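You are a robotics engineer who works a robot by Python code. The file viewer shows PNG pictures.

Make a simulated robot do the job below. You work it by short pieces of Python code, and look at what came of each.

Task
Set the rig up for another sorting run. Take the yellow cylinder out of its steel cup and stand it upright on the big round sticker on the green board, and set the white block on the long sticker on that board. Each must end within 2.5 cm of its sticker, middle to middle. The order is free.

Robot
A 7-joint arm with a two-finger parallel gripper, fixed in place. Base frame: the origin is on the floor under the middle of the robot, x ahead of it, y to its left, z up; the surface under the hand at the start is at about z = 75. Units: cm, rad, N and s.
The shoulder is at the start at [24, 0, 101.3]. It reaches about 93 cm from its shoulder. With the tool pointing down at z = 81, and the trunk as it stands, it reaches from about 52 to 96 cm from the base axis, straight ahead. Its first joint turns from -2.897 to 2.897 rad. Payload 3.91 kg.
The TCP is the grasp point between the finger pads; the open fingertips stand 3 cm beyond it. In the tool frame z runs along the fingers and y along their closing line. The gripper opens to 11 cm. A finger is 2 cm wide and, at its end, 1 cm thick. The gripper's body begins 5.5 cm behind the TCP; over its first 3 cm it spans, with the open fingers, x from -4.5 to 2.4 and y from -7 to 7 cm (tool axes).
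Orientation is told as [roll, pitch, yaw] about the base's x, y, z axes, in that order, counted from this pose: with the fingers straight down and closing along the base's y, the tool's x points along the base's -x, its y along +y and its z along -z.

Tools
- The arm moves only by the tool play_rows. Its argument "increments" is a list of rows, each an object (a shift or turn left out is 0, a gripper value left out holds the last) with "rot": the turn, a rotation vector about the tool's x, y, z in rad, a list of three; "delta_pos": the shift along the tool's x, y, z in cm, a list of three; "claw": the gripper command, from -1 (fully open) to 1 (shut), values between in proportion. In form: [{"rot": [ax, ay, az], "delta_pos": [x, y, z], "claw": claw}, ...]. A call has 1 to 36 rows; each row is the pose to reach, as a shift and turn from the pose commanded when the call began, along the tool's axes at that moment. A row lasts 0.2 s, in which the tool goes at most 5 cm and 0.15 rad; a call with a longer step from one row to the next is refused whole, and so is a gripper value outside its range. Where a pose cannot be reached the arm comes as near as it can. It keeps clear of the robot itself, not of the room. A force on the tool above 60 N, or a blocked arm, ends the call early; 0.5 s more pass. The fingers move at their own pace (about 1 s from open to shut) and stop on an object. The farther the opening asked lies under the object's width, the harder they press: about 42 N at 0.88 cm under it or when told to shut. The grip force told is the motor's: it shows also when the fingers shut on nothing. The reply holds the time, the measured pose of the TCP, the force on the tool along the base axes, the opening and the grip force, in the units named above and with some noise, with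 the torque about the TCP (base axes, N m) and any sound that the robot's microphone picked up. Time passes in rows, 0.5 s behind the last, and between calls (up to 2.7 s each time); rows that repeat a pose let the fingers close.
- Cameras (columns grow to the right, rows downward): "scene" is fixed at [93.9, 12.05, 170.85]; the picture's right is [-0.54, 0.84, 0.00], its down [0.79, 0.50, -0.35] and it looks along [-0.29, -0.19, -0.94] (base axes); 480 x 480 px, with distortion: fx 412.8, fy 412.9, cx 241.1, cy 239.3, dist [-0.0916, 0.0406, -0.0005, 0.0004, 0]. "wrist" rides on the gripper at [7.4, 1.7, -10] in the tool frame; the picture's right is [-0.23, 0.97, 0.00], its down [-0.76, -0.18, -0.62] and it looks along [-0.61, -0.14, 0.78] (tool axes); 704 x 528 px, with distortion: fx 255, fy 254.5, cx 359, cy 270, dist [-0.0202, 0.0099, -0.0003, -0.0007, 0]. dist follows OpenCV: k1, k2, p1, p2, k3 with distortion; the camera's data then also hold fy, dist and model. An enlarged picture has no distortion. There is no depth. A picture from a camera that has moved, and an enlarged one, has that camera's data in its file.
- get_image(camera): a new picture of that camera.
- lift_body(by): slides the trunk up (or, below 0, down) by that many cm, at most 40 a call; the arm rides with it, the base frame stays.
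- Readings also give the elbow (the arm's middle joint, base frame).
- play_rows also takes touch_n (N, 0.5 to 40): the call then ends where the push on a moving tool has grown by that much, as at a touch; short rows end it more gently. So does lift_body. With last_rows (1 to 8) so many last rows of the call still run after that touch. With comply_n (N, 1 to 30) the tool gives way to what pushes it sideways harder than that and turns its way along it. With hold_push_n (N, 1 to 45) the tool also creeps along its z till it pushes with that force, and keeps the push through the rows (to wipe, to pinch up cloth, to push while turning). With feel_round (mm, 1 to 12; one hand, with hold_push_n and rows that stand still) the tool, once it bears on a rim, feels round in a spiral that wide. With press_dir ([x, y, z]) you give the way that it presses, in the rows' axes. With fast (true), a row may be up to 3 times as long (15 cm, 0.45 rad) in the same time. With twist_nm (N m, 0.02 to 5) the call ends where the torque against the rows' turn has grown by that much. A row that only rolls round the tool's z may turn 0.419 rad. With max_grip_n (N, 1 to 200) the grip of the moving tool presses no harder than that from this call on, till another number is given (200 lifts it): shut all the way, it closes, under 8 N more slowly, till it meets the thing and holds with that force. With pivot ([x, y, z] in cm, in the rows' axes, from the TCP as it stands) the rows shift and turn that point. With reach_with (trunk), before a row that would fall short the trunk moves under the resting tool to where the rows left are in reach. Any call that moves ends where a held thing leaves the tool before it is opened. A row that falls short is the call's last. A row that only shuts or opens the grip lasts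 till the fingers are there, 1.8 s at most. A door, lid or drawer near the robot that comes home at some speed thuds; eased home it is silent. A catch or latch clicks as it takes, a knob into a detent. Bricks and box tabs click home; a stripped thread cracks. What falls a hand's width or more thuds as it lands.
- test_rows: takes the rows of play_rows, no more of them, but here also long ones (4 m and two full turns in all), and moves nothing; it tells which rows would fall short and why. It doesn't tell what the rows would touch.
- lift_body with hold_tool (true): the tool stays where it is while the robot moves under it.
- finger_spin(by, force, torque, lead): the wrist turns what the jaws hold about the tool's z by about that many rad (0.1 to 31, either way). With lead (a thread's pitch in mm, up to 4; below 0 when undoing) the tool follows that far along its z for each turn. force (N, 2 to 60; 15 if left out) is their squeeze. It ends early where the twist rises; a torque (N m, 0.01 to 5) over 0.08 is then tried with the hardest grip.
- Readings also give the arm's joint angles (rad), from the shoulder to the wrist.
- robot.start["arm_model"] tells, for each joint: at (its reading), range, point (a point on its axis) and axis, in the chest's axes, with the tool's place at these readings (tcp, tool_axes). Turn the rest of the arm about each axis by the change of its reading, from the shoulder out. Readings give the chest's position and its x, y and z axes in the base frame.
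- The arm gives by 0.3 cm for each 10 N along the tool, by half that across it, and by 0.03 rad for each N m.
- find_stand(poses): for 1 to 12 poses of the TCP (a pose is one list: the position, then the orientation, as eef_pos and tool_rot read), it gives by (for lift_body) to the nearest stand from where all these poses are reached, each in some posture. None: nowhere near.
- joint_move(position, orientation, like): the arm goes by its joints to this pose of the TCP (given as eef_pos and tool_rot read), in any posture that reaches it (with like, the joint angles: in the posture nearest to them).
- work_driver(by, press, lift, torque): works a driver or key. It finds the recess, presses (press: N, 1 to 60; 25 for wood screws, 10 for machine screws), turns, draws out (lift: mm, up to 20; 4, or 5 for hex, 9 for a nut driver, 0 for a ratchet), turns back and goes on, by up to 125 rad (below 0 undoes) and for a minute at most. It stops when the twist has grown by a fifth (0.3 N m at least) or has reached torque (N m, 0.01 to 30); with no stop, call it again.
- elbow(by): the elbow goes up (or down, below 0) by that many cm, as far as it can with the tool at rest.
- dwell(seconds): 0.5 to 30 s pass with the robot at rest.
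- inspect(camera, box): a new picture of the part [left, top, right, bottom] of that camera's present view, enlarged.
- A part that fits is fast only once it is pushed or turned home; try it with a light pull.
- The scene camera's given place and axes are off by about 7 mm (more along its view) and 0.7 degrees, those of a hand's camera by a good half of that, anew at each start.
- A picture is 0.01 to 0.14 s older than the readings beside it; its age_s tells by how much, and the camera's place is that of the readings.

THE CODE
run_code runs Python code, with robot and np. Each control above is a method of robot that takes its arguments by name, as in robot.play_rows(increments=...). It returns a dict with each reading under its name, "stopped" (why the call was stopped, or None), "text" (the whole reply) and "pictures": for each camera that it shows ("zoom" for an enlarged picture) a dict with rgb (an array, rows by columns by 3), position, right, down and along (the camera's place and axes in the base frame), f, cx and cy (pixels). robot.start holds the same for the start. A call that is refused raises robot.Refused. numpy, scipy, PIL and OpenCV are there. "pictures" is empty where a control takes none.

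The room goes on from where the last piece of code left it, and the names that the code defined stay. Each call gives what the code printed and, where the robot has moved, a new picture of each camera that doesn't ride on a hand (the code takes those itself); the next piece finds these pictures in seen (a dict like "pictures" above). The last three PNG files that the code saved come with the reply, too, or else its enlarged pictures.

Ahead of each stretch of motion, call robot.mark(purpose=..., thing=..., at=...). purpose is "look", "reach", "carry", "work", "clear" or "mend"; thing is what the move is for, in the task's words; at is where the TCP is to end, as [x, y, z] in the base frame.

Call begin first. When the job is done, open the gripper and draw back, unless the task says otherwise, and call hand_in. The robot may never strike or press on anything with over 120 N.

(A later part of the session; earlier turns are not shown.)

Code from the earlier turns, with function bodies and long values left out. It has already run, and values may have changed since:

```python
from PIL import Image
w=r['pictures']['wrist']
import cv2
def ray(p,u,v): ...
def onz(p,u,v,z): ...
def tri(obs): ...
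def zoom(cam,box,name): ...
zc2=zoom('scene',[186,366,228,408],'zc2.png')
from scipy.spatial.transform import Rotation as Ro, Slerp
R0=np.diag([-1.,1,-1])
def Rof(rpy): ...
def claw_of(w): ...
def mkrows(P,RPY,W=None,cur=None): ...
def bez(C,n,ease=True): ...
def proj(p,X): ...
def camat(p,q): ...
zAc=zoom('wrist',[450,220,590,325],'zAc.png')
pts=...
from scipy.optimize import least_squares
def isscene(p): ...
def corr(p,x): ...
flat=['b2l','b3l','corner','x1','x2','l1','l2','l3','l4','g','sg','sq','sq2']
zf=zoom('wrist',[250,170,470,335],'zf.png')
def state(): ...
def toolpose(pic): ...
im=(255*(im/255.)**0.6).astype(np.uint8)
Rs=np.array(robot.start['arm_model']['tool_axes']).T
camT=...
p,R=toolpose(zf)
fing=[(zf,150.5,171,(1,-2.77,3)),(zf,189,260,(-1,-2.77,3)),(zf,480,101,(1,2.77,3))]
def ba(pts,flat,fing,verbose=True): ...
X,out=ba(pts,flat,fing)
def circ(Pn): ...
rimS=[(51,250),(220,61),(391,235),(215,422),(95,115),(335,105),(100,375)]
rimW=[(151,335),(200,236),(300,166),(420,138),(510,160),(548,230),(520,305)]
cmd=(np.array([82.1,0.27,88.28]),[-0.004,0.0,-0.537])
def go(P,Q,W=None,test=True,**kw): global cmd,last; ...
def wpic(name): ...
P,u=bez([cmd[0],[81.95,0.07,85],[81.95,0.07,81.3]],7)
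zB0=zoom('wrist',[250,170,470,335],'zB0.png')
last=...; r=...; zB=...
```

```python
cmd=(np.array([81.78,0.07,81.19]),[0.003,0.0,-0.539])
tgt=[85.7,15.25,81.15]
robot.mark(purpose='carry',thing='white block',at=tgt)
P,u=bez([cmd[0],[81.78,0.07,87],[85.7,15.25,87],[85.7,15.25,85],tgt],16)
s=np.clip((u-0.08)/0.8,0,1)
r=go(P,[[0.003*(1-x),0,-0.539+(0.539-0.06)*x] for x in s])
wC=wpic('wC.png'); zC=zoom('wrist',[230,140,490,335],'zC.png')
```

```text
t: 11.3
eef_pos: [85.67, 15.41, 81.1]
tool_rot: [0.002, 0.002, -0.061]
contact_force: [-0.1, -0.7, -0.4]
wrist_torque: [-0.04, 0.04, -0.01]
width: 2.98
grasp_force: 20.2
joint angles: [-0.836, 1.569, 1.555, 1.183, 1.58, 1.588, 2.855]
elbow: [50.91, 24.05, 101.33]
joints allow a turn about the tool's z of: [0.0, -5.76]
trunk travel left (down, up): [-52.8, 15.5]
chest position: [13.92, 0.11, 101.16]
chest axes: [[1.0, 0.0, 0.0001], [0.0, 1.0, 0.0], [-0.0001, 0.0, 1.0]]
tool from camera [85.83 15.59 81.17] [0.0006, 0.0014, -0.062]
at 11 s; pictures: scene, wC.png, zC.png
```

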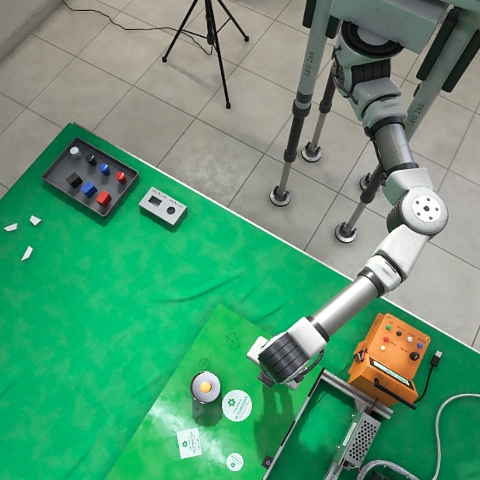

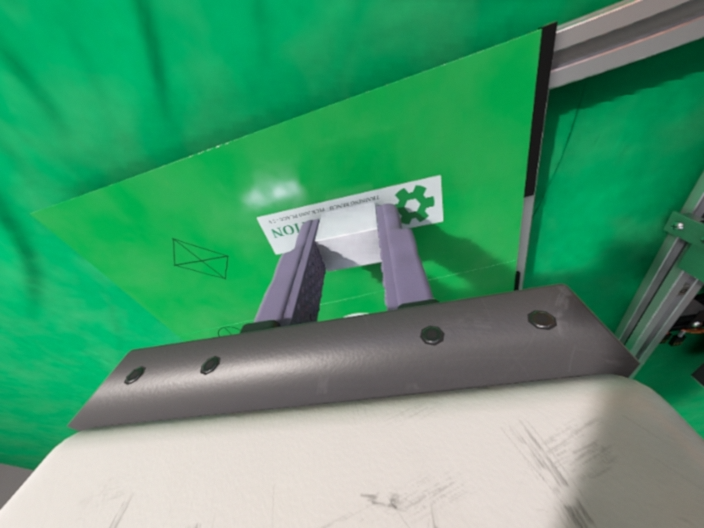

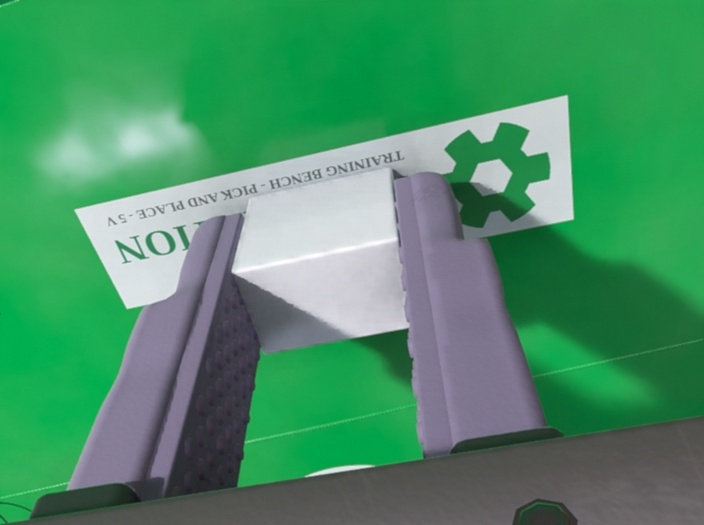

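```python
pts['l1'].append((zC,75,210));pts['l2'].append((zC,127,308.5));pts['l3'].append((zC,574,219));pts['l4'].append((zC,568,95))
pts['b1'].append((zB0,257,321));pts['b2'].append((zB0,221,222));pts['b3'].append((zB0,418,182));pts['b4'].append((zB0,440,288));pts['b2l'].append((zB0,239,135));pts['b3l'].append((zB0,408,99))
pts['corner'].append((zB0,178,184));pts['x1'].append((zB0,589,84));pts['x2'].append((zB,580,196))
X,out=ba(pts,flat,fing)
pB,RB=toolpose(zB);pC,RC=toolpose(zC)
for uv in ((230,138),(399,102)):
    a=onz(corr(zB,X),*uv,X[12]);t=RB.T@(a-pB);print('block bottom in tool',t,'now',pC+RC@t)
def ontoolx(pic,u_,v_,x):
    o,d=ray(corr(pic,X),u_,v_);p,R=toolpose(pic);o=R.T@(o-p);d=R.T@d;return o+d*(x-o[0])/d[0]
print('right finger (3.0 open)',[ontoolx(zB,*a,1.0) for a in [(402,115),(421,112),(462,111),(484,186),(512,188),(535,265),(583,405)]])
print('left finger',[ontoolx(zB,*a,1.0) for a in [(222,156),(205,158),(170,168),(144,250),(105,266),(70,350),(20,480)]])
```

```text
scene [-0.01 -0.34 -0.9 ] [0.08 0.34 0.87] wrist [0.35 0.15 0.86] [-0.16 -0.25 -0.08] board 77.02977825658172 0.1085320872533674 rms 0.8920698276854316 fing [ 0.17  0.15 -0.05  0.24  0.13 -0.    0.06  0.08  0.01]
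b1 [81.97 -1.84 80.06] [0.04 0.05 0.11]
b2 [80.3  -0.82 80.04] [0.04 0.05 0.11]
b3 [81.89  1.81 80.01] [0.05 0.05 0.11]
b4 [83.58  0.8  80.04] [0.05 0.05 0.11]
b2l [80.28 -0.82 77.05] [0.05 0.05 0.11]
b3l [81.89  1.84 77.04] [0.05 0.05 0.11]
corner [80.11 -2.47 77.03] [0.04 0.05 0.11]
x1 [83.89  4.31 77.03] [0.05 0.05 0.11]
x2 [85.68  2.9  77.03] [0.05 0.05 0.11]
l1 [84.14 10.06 77.01] [0.05 0.04 0.11]
l2 [86.83  9.9  77.02] [0.05 0.04 0.11]
l3 [87.52 20.49 77.04] [0.06 0.05 0.11]
l4 [84.74 20.62 77.01] [0.06 0.05 0.11]
g [97.07 11.61 77.02] [0.06 0.05 0.11]
sg [107.44  18.4   77.03] [0.07 0.06 0.11]
sq [109.26  11.85  77.04] [0.08 0.06 0.11]
sq2 [105.31   8.17  77.03] [0.07 0.06 0.11]
cyl [97.27  5.3  80.47] [0.07 0.05 0.13]
block bottom in tool [ 0.78 -1.81  4.23] now [84.94 13.83 76.94]
block bottom in tool [0.75 1.35 4.24] now [85.16 16.98 76.93]
right finger (3.0 open) [array([1.  , 1.39, 3.14]), array([1.  , 1.71, 3.1 ]), array([1.  , 2.36, 2.81]), array([1.  , 2.4 , 0.37]), array([1.  , 2.75, 0.17]), array([ 1.  ,  2.74, -1.63]), array([ 1.  ,  2.78, -3.95])]
left finger [array([ 1.  , -1.73,  3.07]), array([ 1.  , -2.05,  3.14]), array([ 1.  , -2.67,  3.05]), array([ 1. , -2.6,  0.5]), array([ 1.  , -3.16,  0.27]), array([ 1.  , -3.16, -1.6 ]), array([ 1.  , -3.11, -3.74])]
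at 11 s; pictures: none, as the robot has not moved
```

```python
robot.mark(purpose='clear',thing='white block',at=[85.7,15.25,85.0])
q=cmd[1];p0=cmd[0].copy()
P=[p0]+[p0+[0,0,h] for h in (0.6,1.9,3.85)]
r=go(P,[q]*4,[4.6]*4)
wD=wpic('wD.png'); zD=zoom('wrist',[230,110,490,305],'zD.png')
LEAN=-0.23
pre=np.array([96.6,5.45,85.6])
robot.mark(purpose='reach',thing='yellow cylinder',at=[96.8,5.45,81.5])
P,u=bez([cmd[0],cmd[0]+[0.5,0,4],[95.5,5.45,90.5],pre],14)
Q=[[0,LEAN*min(1,x/0.8),q[2]*(1-x)] for x in u]
r=go(P,Q,[4.6 if x<0.25 else 3.15 for x in u])
wE=wpic('wE.png'); zE=zoom('wrist',[270,160,450,295],'zE.png')
```

```text
t: 13.0
eef_pos: [85.83, 15.32, 84.92]
tool_rot: [0.002, 0.002, -0.061]
contact_force: [1.1, 0.0, 0.2]
wrist_torque: [0.02, -0.02, -0.02]
width: 4.59
grasp_force: 0.1
joint angles: [-0.833, 1.62, 1.522, 1.178, 1.545, 1.635, 2.855]
elbow: [50.83, 24.07, 103.21]
joints allow a turn about the tool's z of: [0.0, -5.76]
trunk travel left (down, up): [-52.8, 15.5]
chest position: [13.92, 0.11, 101.16]
chest axes: [[1.0, 0.0, 0.0], [0.0, 1.0, 0.0], [0.0, 0.0, 1.0]]
tool from camera [85.77 15.55 85.06] [0.0005, -0.0008, -0.0598]
t: 16.2
eef_pos: [96.63, 5.24, 85.45]
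tool_rot: [0.0, -0.231, -0.003]
contact_force: [0.4, -0.2, -0.1]
wrist_torque: [0.0, -0.02, 0.02]
width: 3.1
grasp_force: 0.0
joint angles: [-0.513, 1.62, 1.525, 0.869, 1.644, 1.421, 2.784]
elbow: [56.98, 14.59, 102.97]
joints allow a turn about the tool's z of: [0.175, -5.76]
trunk travel left (down, up): [-52.8, 15.5]
chest position: [13.92, 0.11, 101.16]
chest axes: [[1.0, 0.0, 0.0], [0.0, 1.0, 0.0], [0.0, 0.0, 1.0]]
tool from camera [96.68  5.34 85.53] [-0.003, -0.2326, -0.002]
at 16 s; pictures: scene, zD.png, wE.png, zE.png
```

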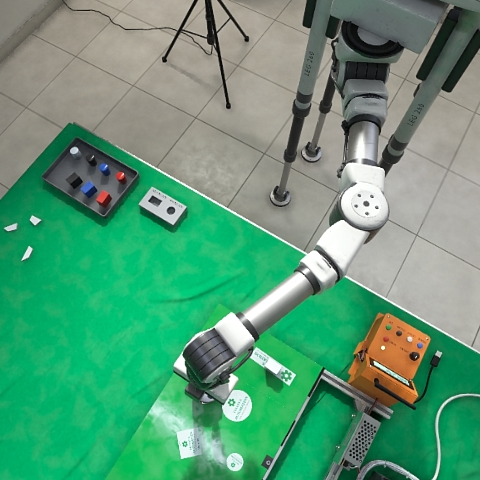

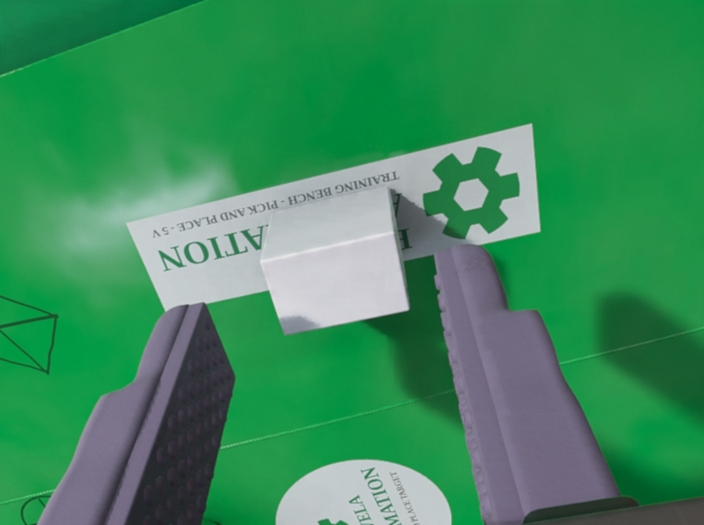

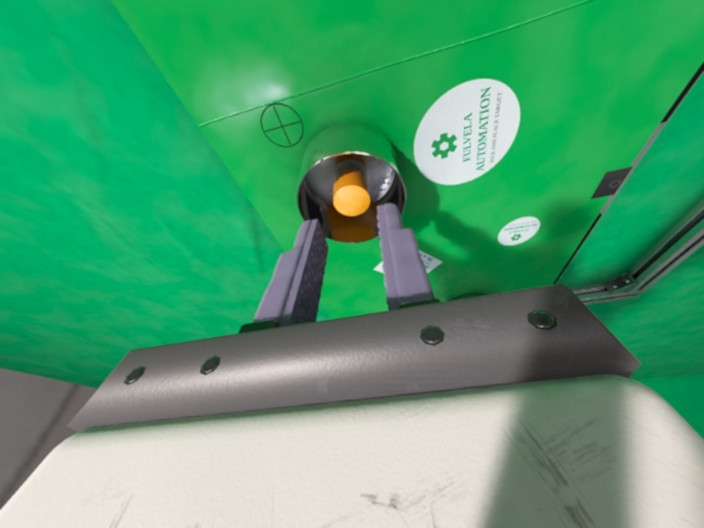

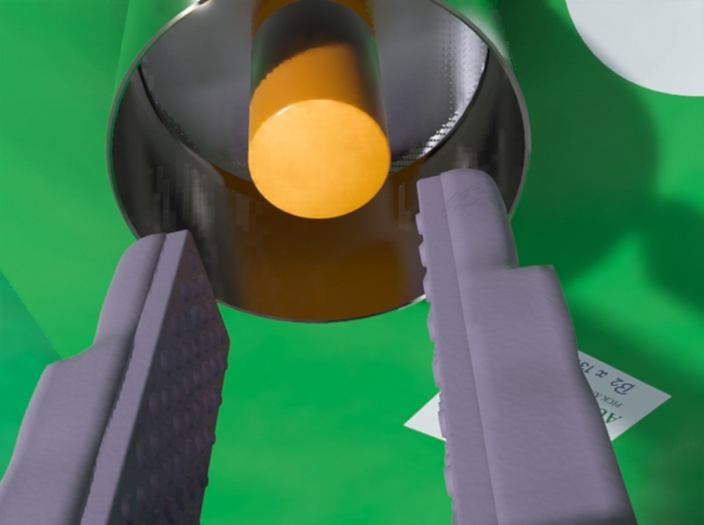

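```python
zE2=zoom('wrist',[380,65,560,200],'zE2.png')
zE3=zoom('wrist',[265,115,445,250],'zE3.png')
pts['cyl'].append((zE,319.5,159));pts['sq'].append((zE,671,397))
X,out=ba(pts,flat,fing,verbose=False);print('cyl',out['cyl'])
rimE=[(107,150),(122,80),(165,20),(130,228),(250,314),(320,323),(400,310),(515,212),(531,140),(510,65),(460,12)]
cylE=[(249,162),(317,99),(390,155),(322,218)]
for z in (80.3,80.5,80.7,80.9,81.1): print(z,circ([onz(corr(zE,X),*a,z) for a in rimE]),circ([onz(corr(zAc,X),*a,z) for a in rimW]),'cyl',circ([onz(corr(zE,X),*a,z) for a in cylE]))
pE,RE=toolpose(zE)
tl=ontoolx(zE,188,230,1.0);tr=ontoolx(zE,417,180,1.0);tl2=ontoolx(zE,229,340,-1.0);print(tl,tr,tl2)
print('tips world',pE+RE@tl,pE+RE@tr,pE+RE@tl2)
```

```text
scene [-0.08 -0.27 -0.68] [0.08 0.35 0.92] wrist [0.33 0.11 1.06] [-0.11 -0.27 -0.06] board 76.83955841082637 0.0880711781710121 rms 0.9069433674209075 fing [ 0.16  0.13 -0.04  0.25  0.1   0.02  0.09  0.13  0.01]
cyl [97.3   5.23 80.24]
80.3 (array([97.48,  5.2 ]), np.float64(3.28), 0.017) (array([97.77,  5.2 ]), np.float64(3.28), 0.024) cyl (array([97.23,  5.25]), np.float64(1.09), 0.006)
80.5 (array([97.33,  5.24]), np.float64(3.23), 0.017) (array([97.53,  5.2 ]), np.float64(3.24), 0.024) cyl (array([97.09,  5.28]), np.float64(1.07), 0.006)
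80.7 (array([97.18,  5.27]), np.float64(3.17), 0.017) (array([97.29,  5.2 ]), np.float64(3.21), 0.024) cyl (array([96.95,  5.31]), np.float64(1.06), 0.006)
80.9 (array([97.03,  5.3 ]), np.float64(3.12), 0.016) (array([97.06,  5.2 ]), np.float64(3.17), 0.024) cyl (array([96.8 ,  5.34]), np.float64(1.04), 0.006)
81.1 (array([96.88,  5.33]), np.float64(3.07), 0.016) (array([96.82,  5.2 ]), np.float64(3.13), 0.023) cyl (array([96.66,  5.37]), np.float64(1.02), 0.006)
[ 1.   -1.81  3.1 ] [1.   1.4  3.11] [-1.   -1.87  3.33]
tips world [96.42  3.52 82.29] [96.43  6.73 82.27] [98.42  3.45 82.52]
at 16 s; pictures: zE2.png, zE3.png
```

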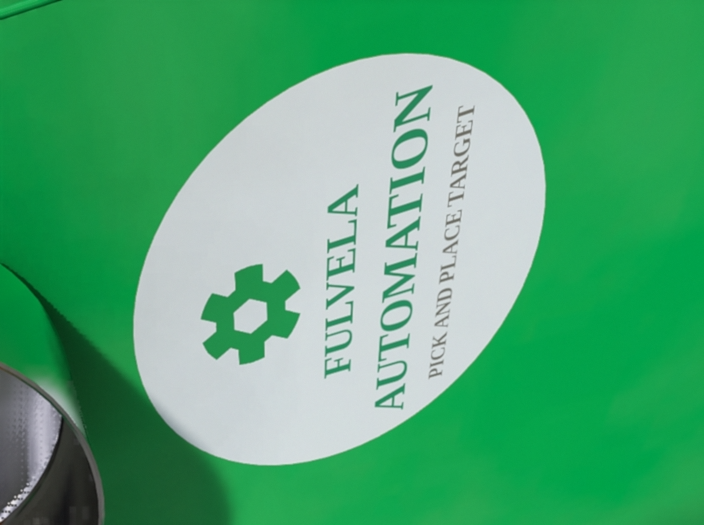

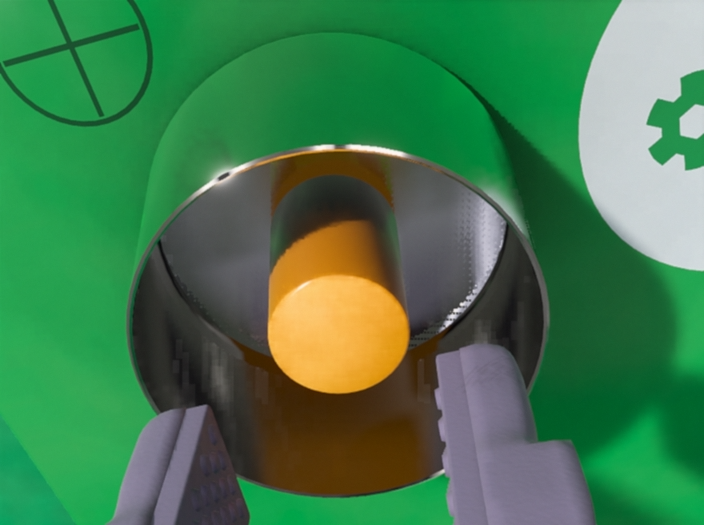

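```python
p0=cmd[0].copy()
P,u=bez([p0,p0+[0.03,0.1,-1],p0+[0.03,0.1,-3.9]],8)
r=go(P,[cmd[1]]*8,touch_n=3)
wF=wpic('wF.png'); zF=zoom('wrist',[260,150,450,292],'zF.png')
```

```text
t: 17.9
eef_pos: [96.69, 5.5, 83.69]
tool_rot: [0.0, -0.231, -0.003]
contact_force: [0.0, -0.2, -0.6]
wrist_torque: [0.02, 0.03, 0.03]
width: 3.1
grasp_force: 0.0
joint angles: [-0.517, 1.595, 1.538, 0.873, 1.655, 1.396, 2.782]
elbow: [56.99, 14.63, 102.31]
joints allow a turn about the tool's z of: [0.175, -5.76]
trunk travel left (down, up): [-52.7, 15.6]
chest position: [13.93, 0.11, 101.15]
chest axes: [[1.0, 0.0, -0.0002], [0.0, 1.0, 0.0], [0.0002, 0.0, 1.0]]
stopped in row 5: the force on the tool changed by as much as was asked; the commanded pose now lies on the row's line, as far along as the tool got
tool from camera [96.68  5.71 83.8 ] [-0.0025, -0.2322, -0.0008]
at 18 s; pictures: scene, wF.png, zF.png
```

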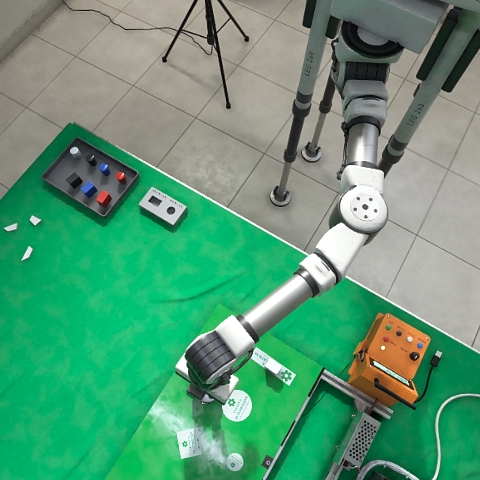

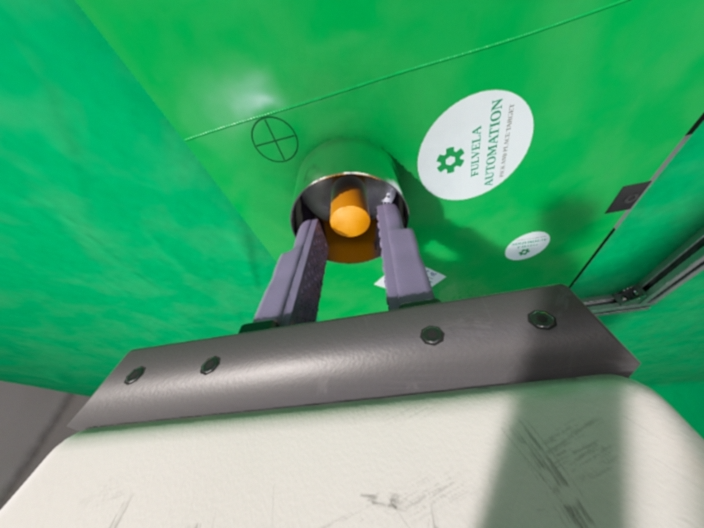

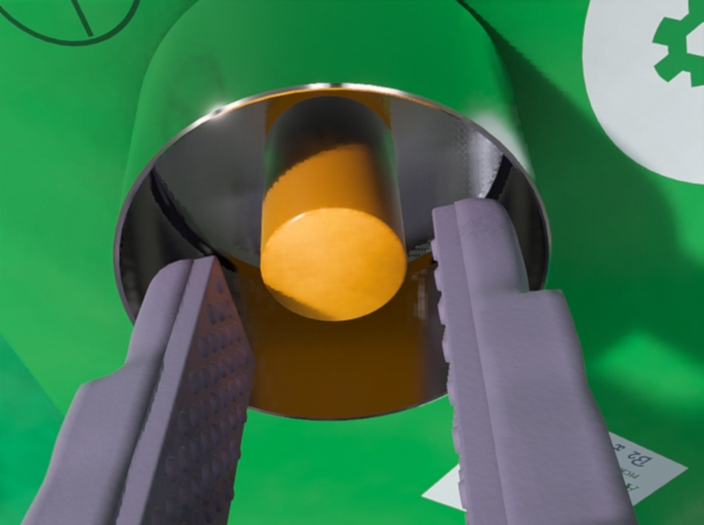

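```python
rimF=[(114,255),(130,190),(180,133),(250,97),(330,83),(410,92),(480,128),(530,180),(551,245),(545,282),(130,318),(270,414),(330,420),(400,411),(440,398)]
cylF=[(261,268),(330,207),(406,259),(336,321)]
for z in (80.24,80.4,80.6,80.8): print(z,circ([onz(corr(zF,X),*a,z) for a in rimF]),circ([onz(corr(zE,X),*a,z) for a in rimE]),'cyl',circ([onz(corr(zF,X),*a,z) for a in cylF]),circ([onz(corr(zE,X),*a,z) for a in cylE]))
pF,RF=toolpose(zF)
print('tips world',pF+RF@tl,pF+RF@tr,pF+RF@tl2)
print('sq',onz(corr(zF,X),688,468,X[12]),onz(corr(zE,X),671,397,X[12]), onz(corr(zF,X),422,495,X[12]),onz(corr(zE,X),404,424,X[12]))
print('gear',onz(corr(wF,X),450.5,160,X[12]),onz(corr(zE2,X),251,314,X[12]))
```

```text
80.24 (array([97.64,  5.38]), np.float64(3.33), 0.012) (array([97.52,  5.19]), np.float64(3.29), 0.017) cyl (array([97.35,  5.44]), np.float64(1.11), 0.01) (array([97.28,  5.24]), np.float64(1.1), 0.006)
80.4 (array([97.5 ,  5.41]), np.float64(3.28), 0.012) (array([97.4 ,  5.22]), np.float64(3.25), 0.017) cyl (array([97.22,  5.47]), np.float64(1.1), 0.01) (array([97.16,  5.26]), np.float64(1.08), 0.006)
80.6 (array([97.32,  5.45]), np.float64(3.22), 0.012) (array([97.25,  5.25]), np.float64(3.2), 0.017) cyl (array([97.05,  5.51]), np.float64(1.08), 0.01) (array([97.02,  5.29]), np.float64(1.07), 0.006)
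80.8 (array([97.15,  5.49]), np.float64(3.16), 0.012) (array([97.11,  5.28]), np.float64(3.15), 0.016) cyl (array([96.88,  5.55]), np.float64(1.06), 0.01) (array([96.87,  5.32]), np.float64(1.05), 0.006)
tips world [96.42  3.89 80.55] [96.42  7.1  80.54] [98.42  3.82 80.79]
sq [109.32  12.03  76.84] [109.22  11.7   76.84] [108.48   5.07  76.84] [108.35   4.79  76.84]
gear [97.1  11.82 76.84] [97.09 11.52 76.84]
at 18 s; pictures: none, as the robot has not moved
```

```python
zc3=robot.inspect(camera='scene',box=[186,366,228,408])['pictures']['zoom']
Image.fromarray(np.hstack([zc2['rgb'],zc3['rgb'],(zc2['rgb']//2+zc3['rgb']//2)])).save('cmp.png')
def ortho(pic,z,x0,x1,y0,y1,s=50):
    xs=np.arange(x0,x1,1/s);ys=np.arange(y0,y1,1/s);XX,YY=np.meshgrid(xs,ys,indexing='ij')
    uv=proj(corr(pic,X),np.c_[XX.ravel(),YY.ravel(),np.full(XX.size,z)]).astype(np.float32).reshape(*XX.shape,2)
    return cv2.remap(pic['rgb'],uv[...,0],uv[...,1],cv2.INTER_CUBIC)
a=ortho(wE,X[12],89,103,-2,18);b=ortho(wF,X[12],89,103,-2,18)
def shift(a,b,box):
    r0,r1,c0,c1=box;m=cv2.matchTemplate(b[r0-30:r1+30,c0-30:c1+30],a[r0:r1,c0:c1],cv2.TM_CCOEFF_NORMED);i=np.unravel_index(m.argmax(),m.shape);return (np.array(i)-30)/50,m.max()
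print('sticker',shift(a,b,(250,560,600,900)),'mark',shift(a,b,(60,240,130,330)))
Image.fromarray(np.vstack([a,b])).save('ortho.png')
zF2=zoom('wrist',[280,185,420,290],'zF2.png')
```

```text
sticker (array([0.02, 0.32]), np.float32(0.9912548)) mark (array([-0.04,  0.22]), np.float32(0.9206588))
at 18 s; pictures: cmp.png, ortho.png, zF2.png
```

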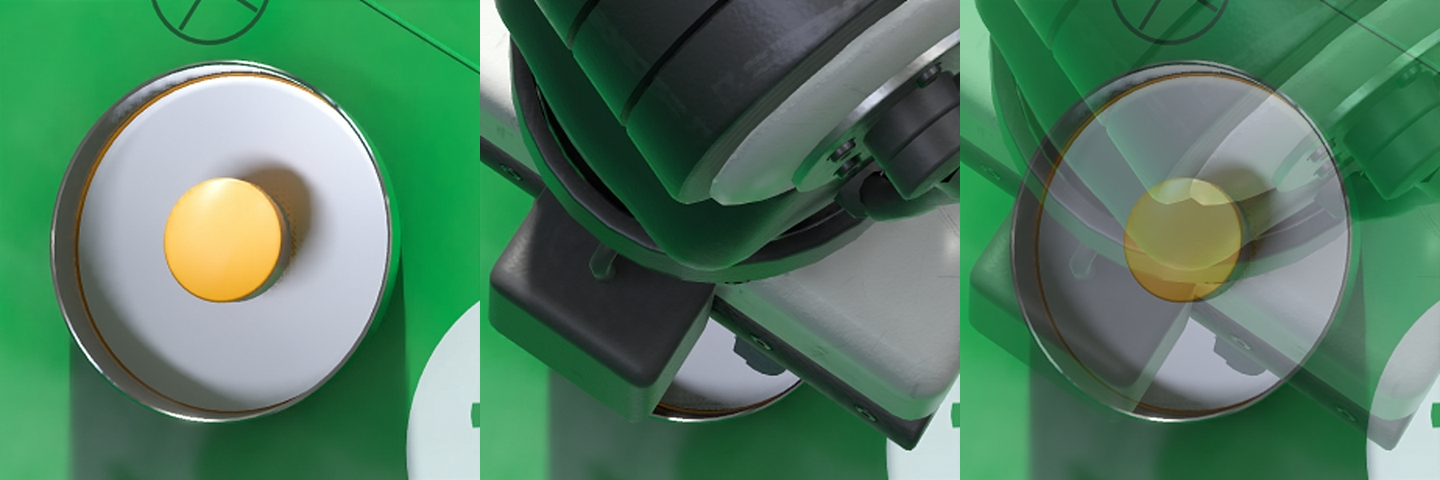

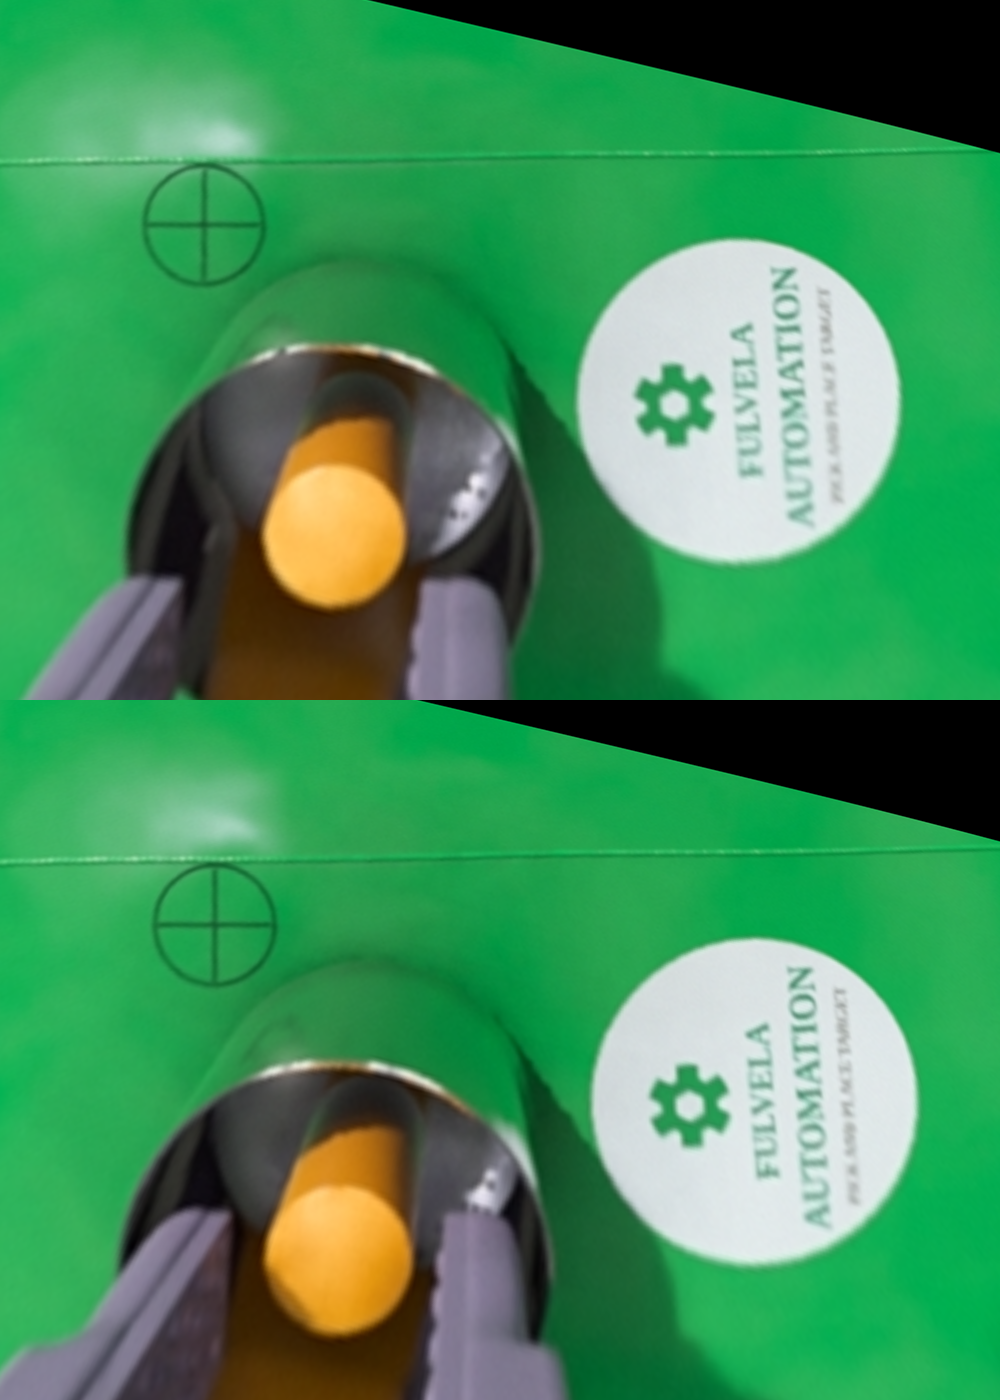

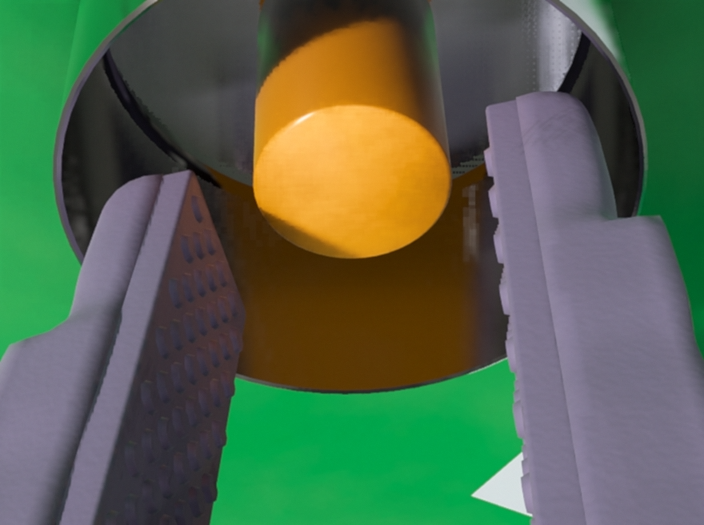

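```python
cmd=(np.array([96.63,5.55,83.85]),[0,LEAN,0])
p0=cmd[0].copy()
P=[p0]+[p0+d for d in np.array([[-0.08,0,-0.15],[-0.12,0,-0.5],[-0.12,0,-0.9],[-0.1,0,-1.3],[-0.08,0,-1.62],[-0.07,0,-1.8]])]
r=go(P,[cmd[1]]*7,[2.75]*7,touch_n=4)
wG=wpic('wG.png'); zG=zoom('wrist',[260,160,450,302],'zG.png')
```

```text
t: 19.7
eef_pos: [96.65, 5.5, 81.99]
tool_rot: [0.0, -0.231, -0.003]
contact_force: [-0.1, -0.8, -1.0]
wrist_torque: [0.04, -0.02, 0.02]
width: 2.67
grasp_force: 0.0
joint angles: [-0.518, 1.573, 1.55, 0.874, 1.665, 1.372, 2.78]
elbow: [57.11, 14.58, 101.38]
joints allow a turn about the tool's z of: [0.175, -5.76]
trunk travel left (down, up): [-52.7, 15.6]
chest position: [13.92, 0.11, 101.16]
chest axes: [[1.0, 0.0, 0.0001], [0.0, 1.0, 0.0], [-0.0001, 0.0, 1.0]]
tool from camera [96.68  5.63 81.97] [0.0005, -0.2309, -0.0033]
at 20 s; pictures: scene, wG.png, zG.png
```

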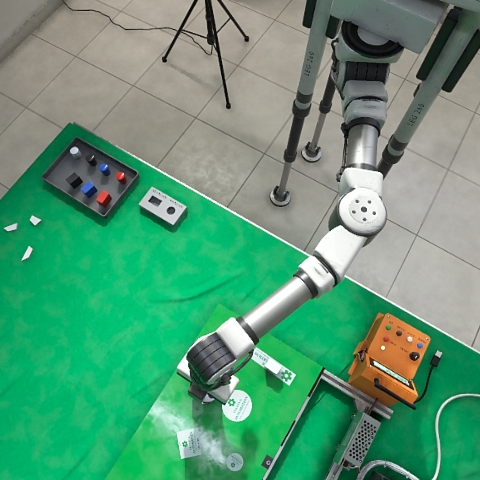

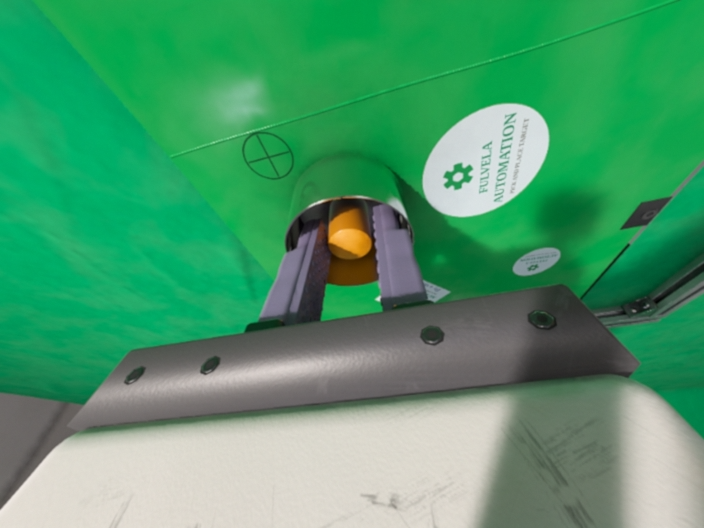

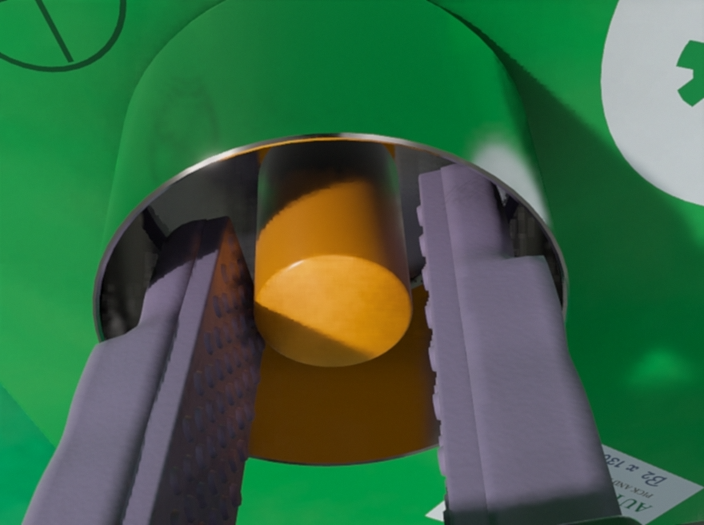

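```python
r=robot.play_rows(increments=[dict(claw=1)],max_grip_n=20);print(r['text']);last=r
zH=zoom('wrist',[260,160,450,302],'zH.png')
g0=cmd[0].copy();tgt=g0+[-0.25,7.55,-0.2]
if 1.9<r['width']<2.4:
    robot.mark(purpose='carry',thing='yellow cylinder',at=[float(x) for x in tgt])
    P,u=bez([g0,g0+[0,0,4],g0+[0,0,5.3],g0+[-0.05,1.0,5.5]],8)
    r=go(P,[cmd[1]]*8)
    wI=wpic('wI.png'); zI=zoom('wrist',[260,160,450,302],'zI.png')
```

```text
t: 20.9
eef_pos: [96.65, 5.5, 81.98]
tool_rot: [0.0, -0.231, -0.003]
contact_force: [0.2, 0.9, 0.6]
mean force: [0.19, -0.04, 0.17]
wrist_torque: [-0.05, -0.01, 0.02]
width: 2.08
grasp_force: 20.7
joint angles: [-0.518, 1.573, 1.55, 0.874, 1.665, 1.372, 2.78]
elbow: [57.11, 14.58, 101.38]
joints allow a turn about the tool's z of: [0.175, -5.76]
trunk travel left (down, up): [-52.7, 15.6]
chest position: [13.92, 0.11, 101.16]
chest axes: [[1.0, 0.0, 0.0], [0.0, 1.0, 0.0], [0.0, 0.0, 1.0]]
t: 22.8
eef_pos: [96.61, 6.6, 87.33]
tool_rot: [0.0, -0.231, -0.003]
contact_force: [0.2, 0.7, 0.0]
wrist_torque: [-0.02, -0.01, 0.04]
width: 2.08
grasp_force: 20.9
joint angles: [-0.522, 1.644, 1.518, 0.848, 1.625, 1.44, 2.813]
elbow: [56.94, 14.94, 104.02]
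joints allow a turn about the tool's z of: [0.175, -5.76]
trunk travel left (down, up): [-52.7, 15.6]
chest position: [13.92, 0.11, 101.16]
chest axes: [[1.0, 0.0, -0.0001], [0.0, 1.0, -0.0001], [0.0001, 0.0001, 1.0]]
tool from camera [96.71  6.71 87.33] [-0.0012, -0.2336, -0.0027]
at 23 s; pictures: scene, zH.png, wI.png, zI.png
```

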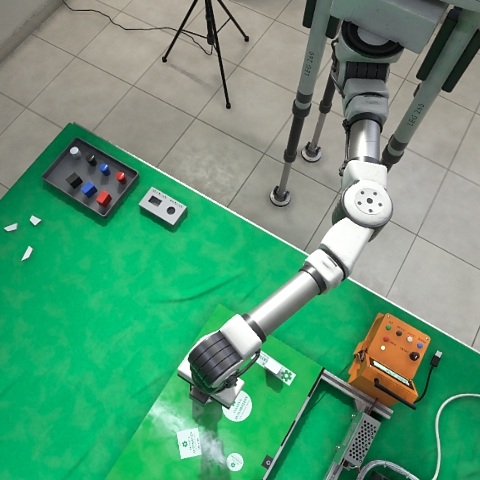

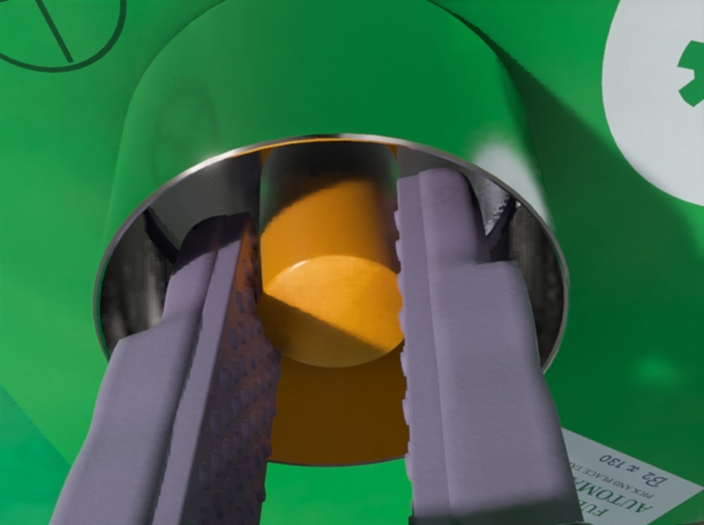

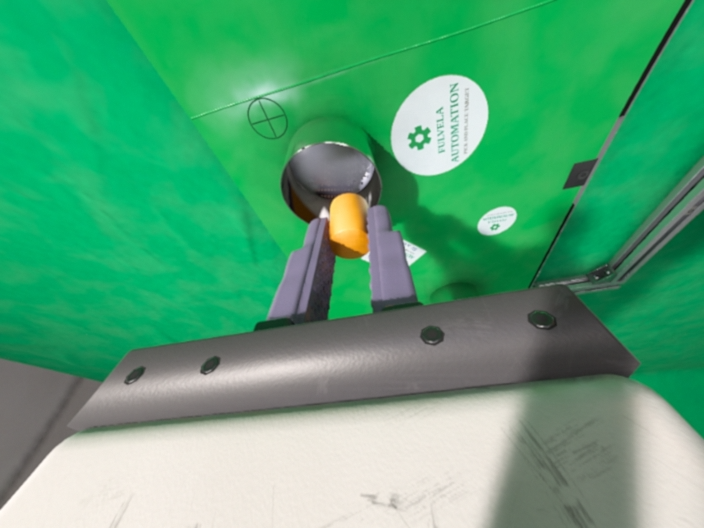

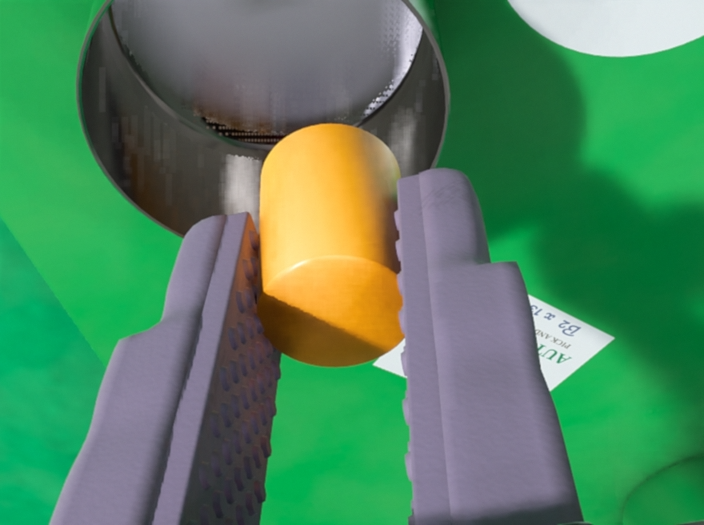

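```python
top=onz(corr(zG,X),330,256,80.24);o,d=ray(corr(zG,X),330,124);bot=o+d*(top[0]-o[0])/d[0];print(top,bot,'board',X[12])
over=np.array([tgt[0],tgt[1],g0[2]+0.15])
P,u=bez([cmd[0],cmd[0]+[-0.1,4,0.3],over+[0,0,6],over+[0,0,4],over],10)
r=go(P,[cmd[1]]*10)
if r and r['stopped'] is None:
    P=[over+[0,0,-0.14*(i+1)] for i in range(7)]
    r=go(P,[cmd[1]]*7,touch_n=3)
wJ=wpic('wJ.png'); zJ=zoom('wrist',[260,160,450,302],'zJ.png')
```

```text
[96.21  5.57 80.24] [96.21  5.65 77.37] board 76.83955841082637
t: 25.2
eef_pos: [96.16, 13.2, 82.21]
tool_rot: [0.002, -0.231, -0.003]
contact_force: [-0.1, -0.3, 0.8]
wrist_torque: [-0.03, 0.0, -0.04]
width: 2.08
grasp_force: 20.7
joint angles: [-0.602, 1.574, 1.543, 0.82, 1.639, 1.368, 2.922]
elbow: [55.46, 17.44, 101.35]
joints allow a turn about the tool's z of: [0.0, -5.934]
trunk travel left (down, up): [-52.7, 15.6]
chest position: [13.92, 0.11, 101.16]
chest axes: [[1.0, 0.0, -0.0001], [0.0, 1.0, 0.0], [0.0001, 0.0, 1.0]]
t: 27.1
eef_pos: [96.31, 13.13, 81.48]
tool_rot: [0.0, -0.231, -0.003]
contact_force: [-0.3, -0.5, 1.0]
wrist_torque: [-0.02, 0.01, 0.02]
width: 2.08
grasp_force: 20.3
joint angles: [-0.602, 1.566, 1.546, 0.819, 1.642, 1.36, 2.922]
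elbow: [55.7, 17.61, 100.71]
joints allow a turn about the tool's z of: [0.0, -5.934]
trunk travel left (down, up): [-52.7, 15.6]
chest position: [13.92, 0.11, 101.16]
chest axes: [[1.0, 0.0, 0.0], [0.0, 1.0, 0.0], [0.0, 0.0, 1.0]]
stopped in row 7: the force on the tool changed by as much as was asked; the commanded pose now lies on the row's line, as far along as the tool got
tool from camera [96.4  13.37 81.61] [-0.0005, -0.2338, -0.0029]
at 27 s; pictures: scene, wJ.png, zJ.png
```

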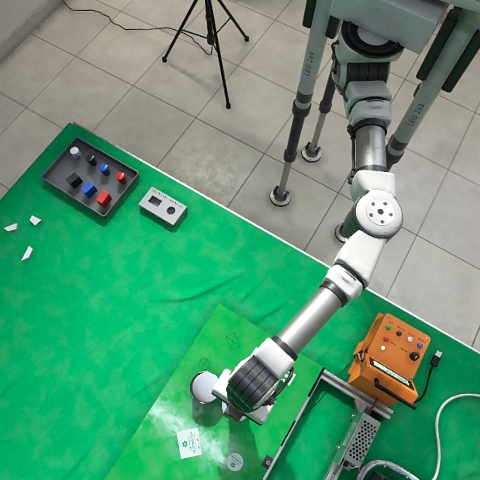

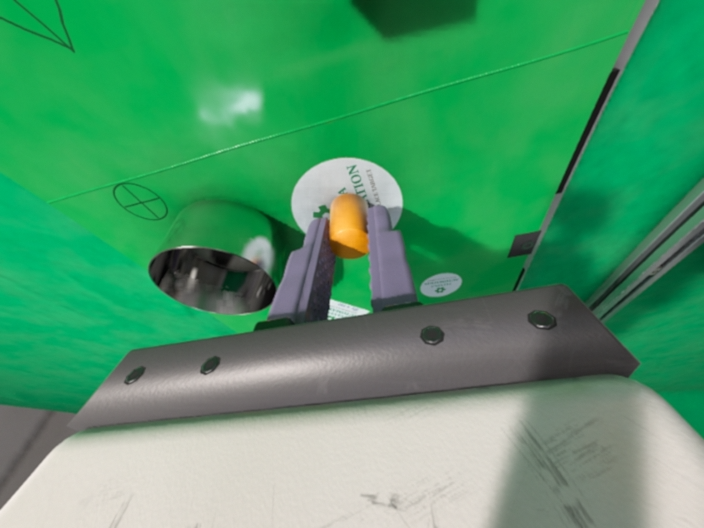

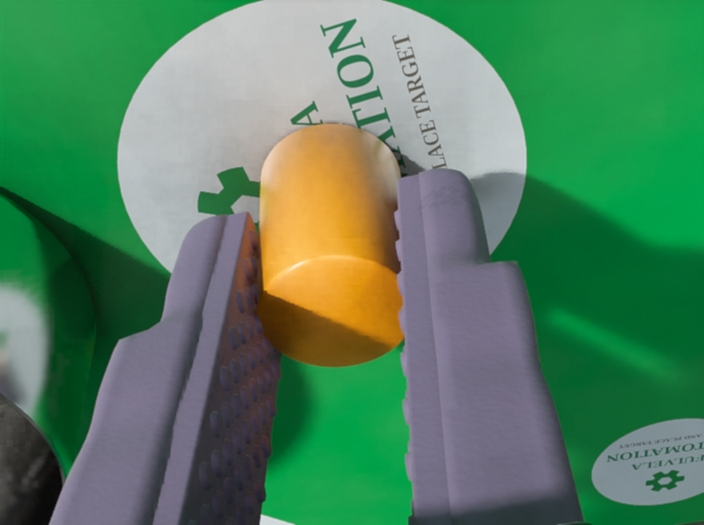

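```python
cmd=(np.array([96.31,13.1,81.52]),[0,LEAN,0]);p0=cmd[0].copy()
end=np.array([81,11,99.])
robot.mark(purpose='clear',thing='yellow cylinder',at=end.tolist())
P1=[p0]+[p0+[0,0,h] for h in (0.5,1.6,3.2)]
P2,u=bez([P1[-1],P1[-1]+[0,0,7],end],11,ease=False)
P2=list(P2[:-1])+[P2[-2]+0.7*(P2[-1]-P2[-2]),P2[-1]];u=list(u[:-1])+[0.97,1]
Q=[cmd[1]]*4+[[0,LEAN*(1-np.clip((x-0.25)/0.75,0,1)),0] for x in u]
W=[3.7]*4+[3.7+7.3*np.clip((x-0.2)/0.6,0,1) for x in u]
r=go(P1+P2,Q,W)
zK=zoom('scene',[180,325,305,450],'zK.png');wK=wpic('wK.png')
```

```text
t: 30.9
eef_pos: [80.93, 10.96, 98.79]
tool_rot: [0.0, 0.001, -0.003]
contact_force: [-1.0, -0.1, 0.0]
wrist_torque: [-0.04, -0.02, 0.0]
width: 10.98
grasp_force: 0.1
joint angles: [-0.888, 1.819, 1.395, 1.344, 1.363, 1.794, 2.642]
elbow: [48.41, 24.74, 110.63]
joints allow a turn about the tool's z of: [0.349, -5.76]
trunk travel left (down, up): [-52.7, 15.6]
chest position: [13.92, 0.11, 101.16]
chest axes: [[1.0, 0.0, 0.0], [0.0, 1.0, 0.0001], [0.0, -0.0001, 1.0]]
tool from camera [81.13 11.21 98.87] [-0.001, -0.0023, -0.0001]
at 31 s; pictures: scene, zK.png, wK.png
```

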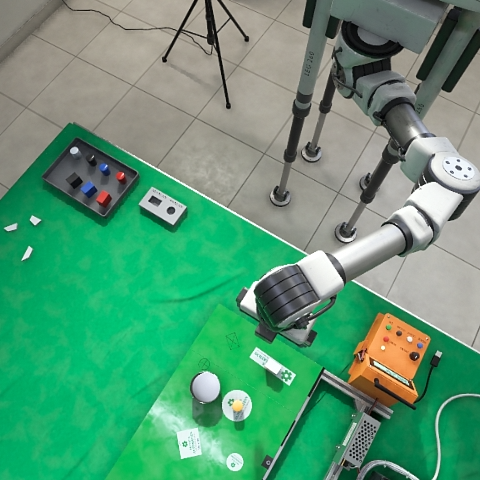

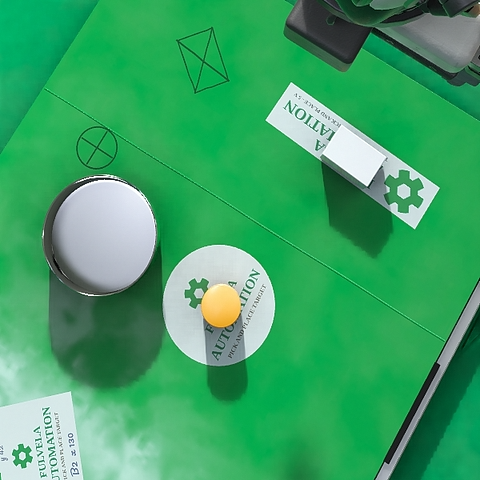

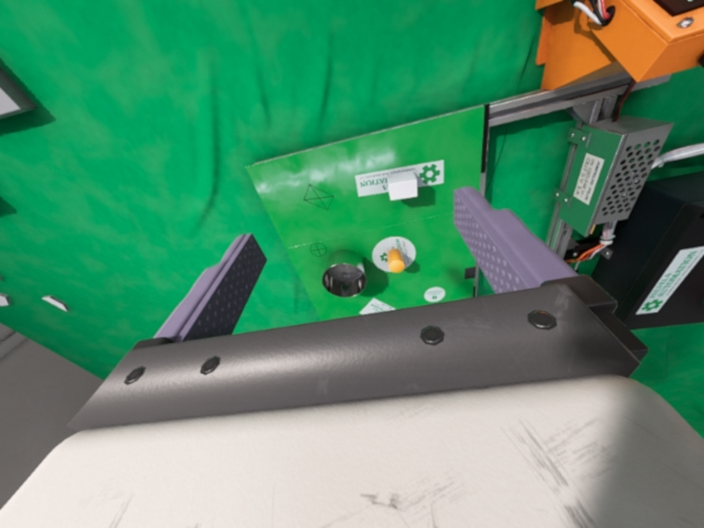

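```python
c=corr(zK,X);b=X[12]
L=np.mean([onz(c,*a,b) for a in [(291,82),(266,120),(415,229),(439,188)]],0);B=np.mean([onz(c,*a,b+3) for a in [(342,123),(322,152),(366,186),(386,157)]],0)
S=onz(c,219,305.5,b);Cy=onz(c,221,305,b+3)
print('block off',np.linalg.norm((B-L)[:2]),'cyl off',np.linalg.norm((Cy-S)[:2]))
zc4=robot.inspect(camera='scene',box=[186,366,228,408])['pictures']['zoom']
Image.fromarray(np.hstack([zc2['rgb'],zc4['rgb']])).save('cmp.png')
zL=zoom('wrist',[290,150,490,300],'zL.png')
```

```text
block off 0.21177020236541957 cyl off 0.18788787143285798
at 31 s; pictures: cmp.png, zL.png
```

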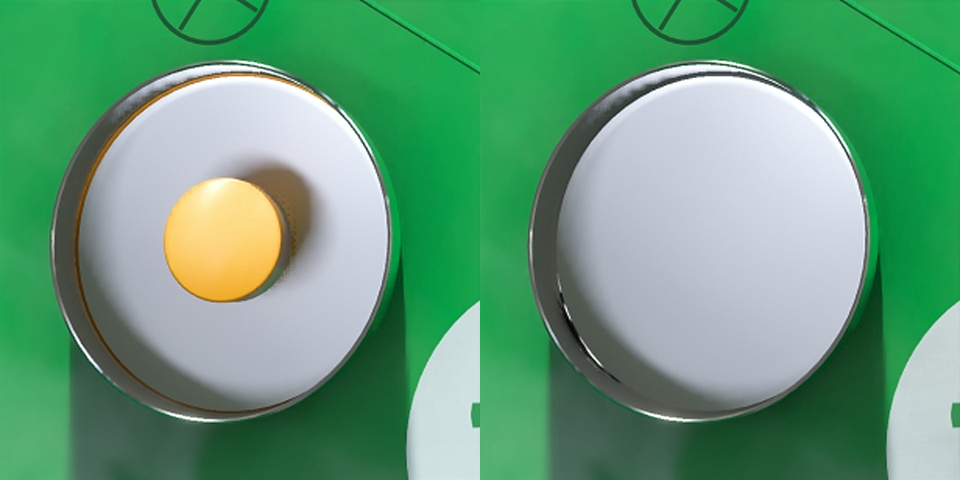

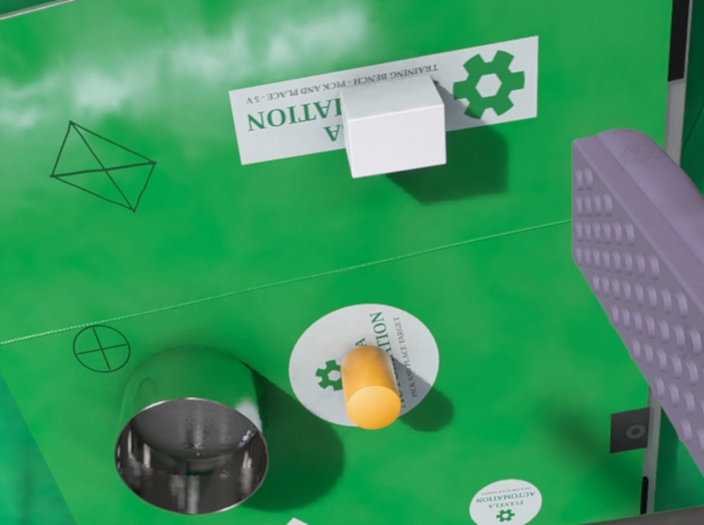

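Request:
hand_in()

```text
Handed in.
```

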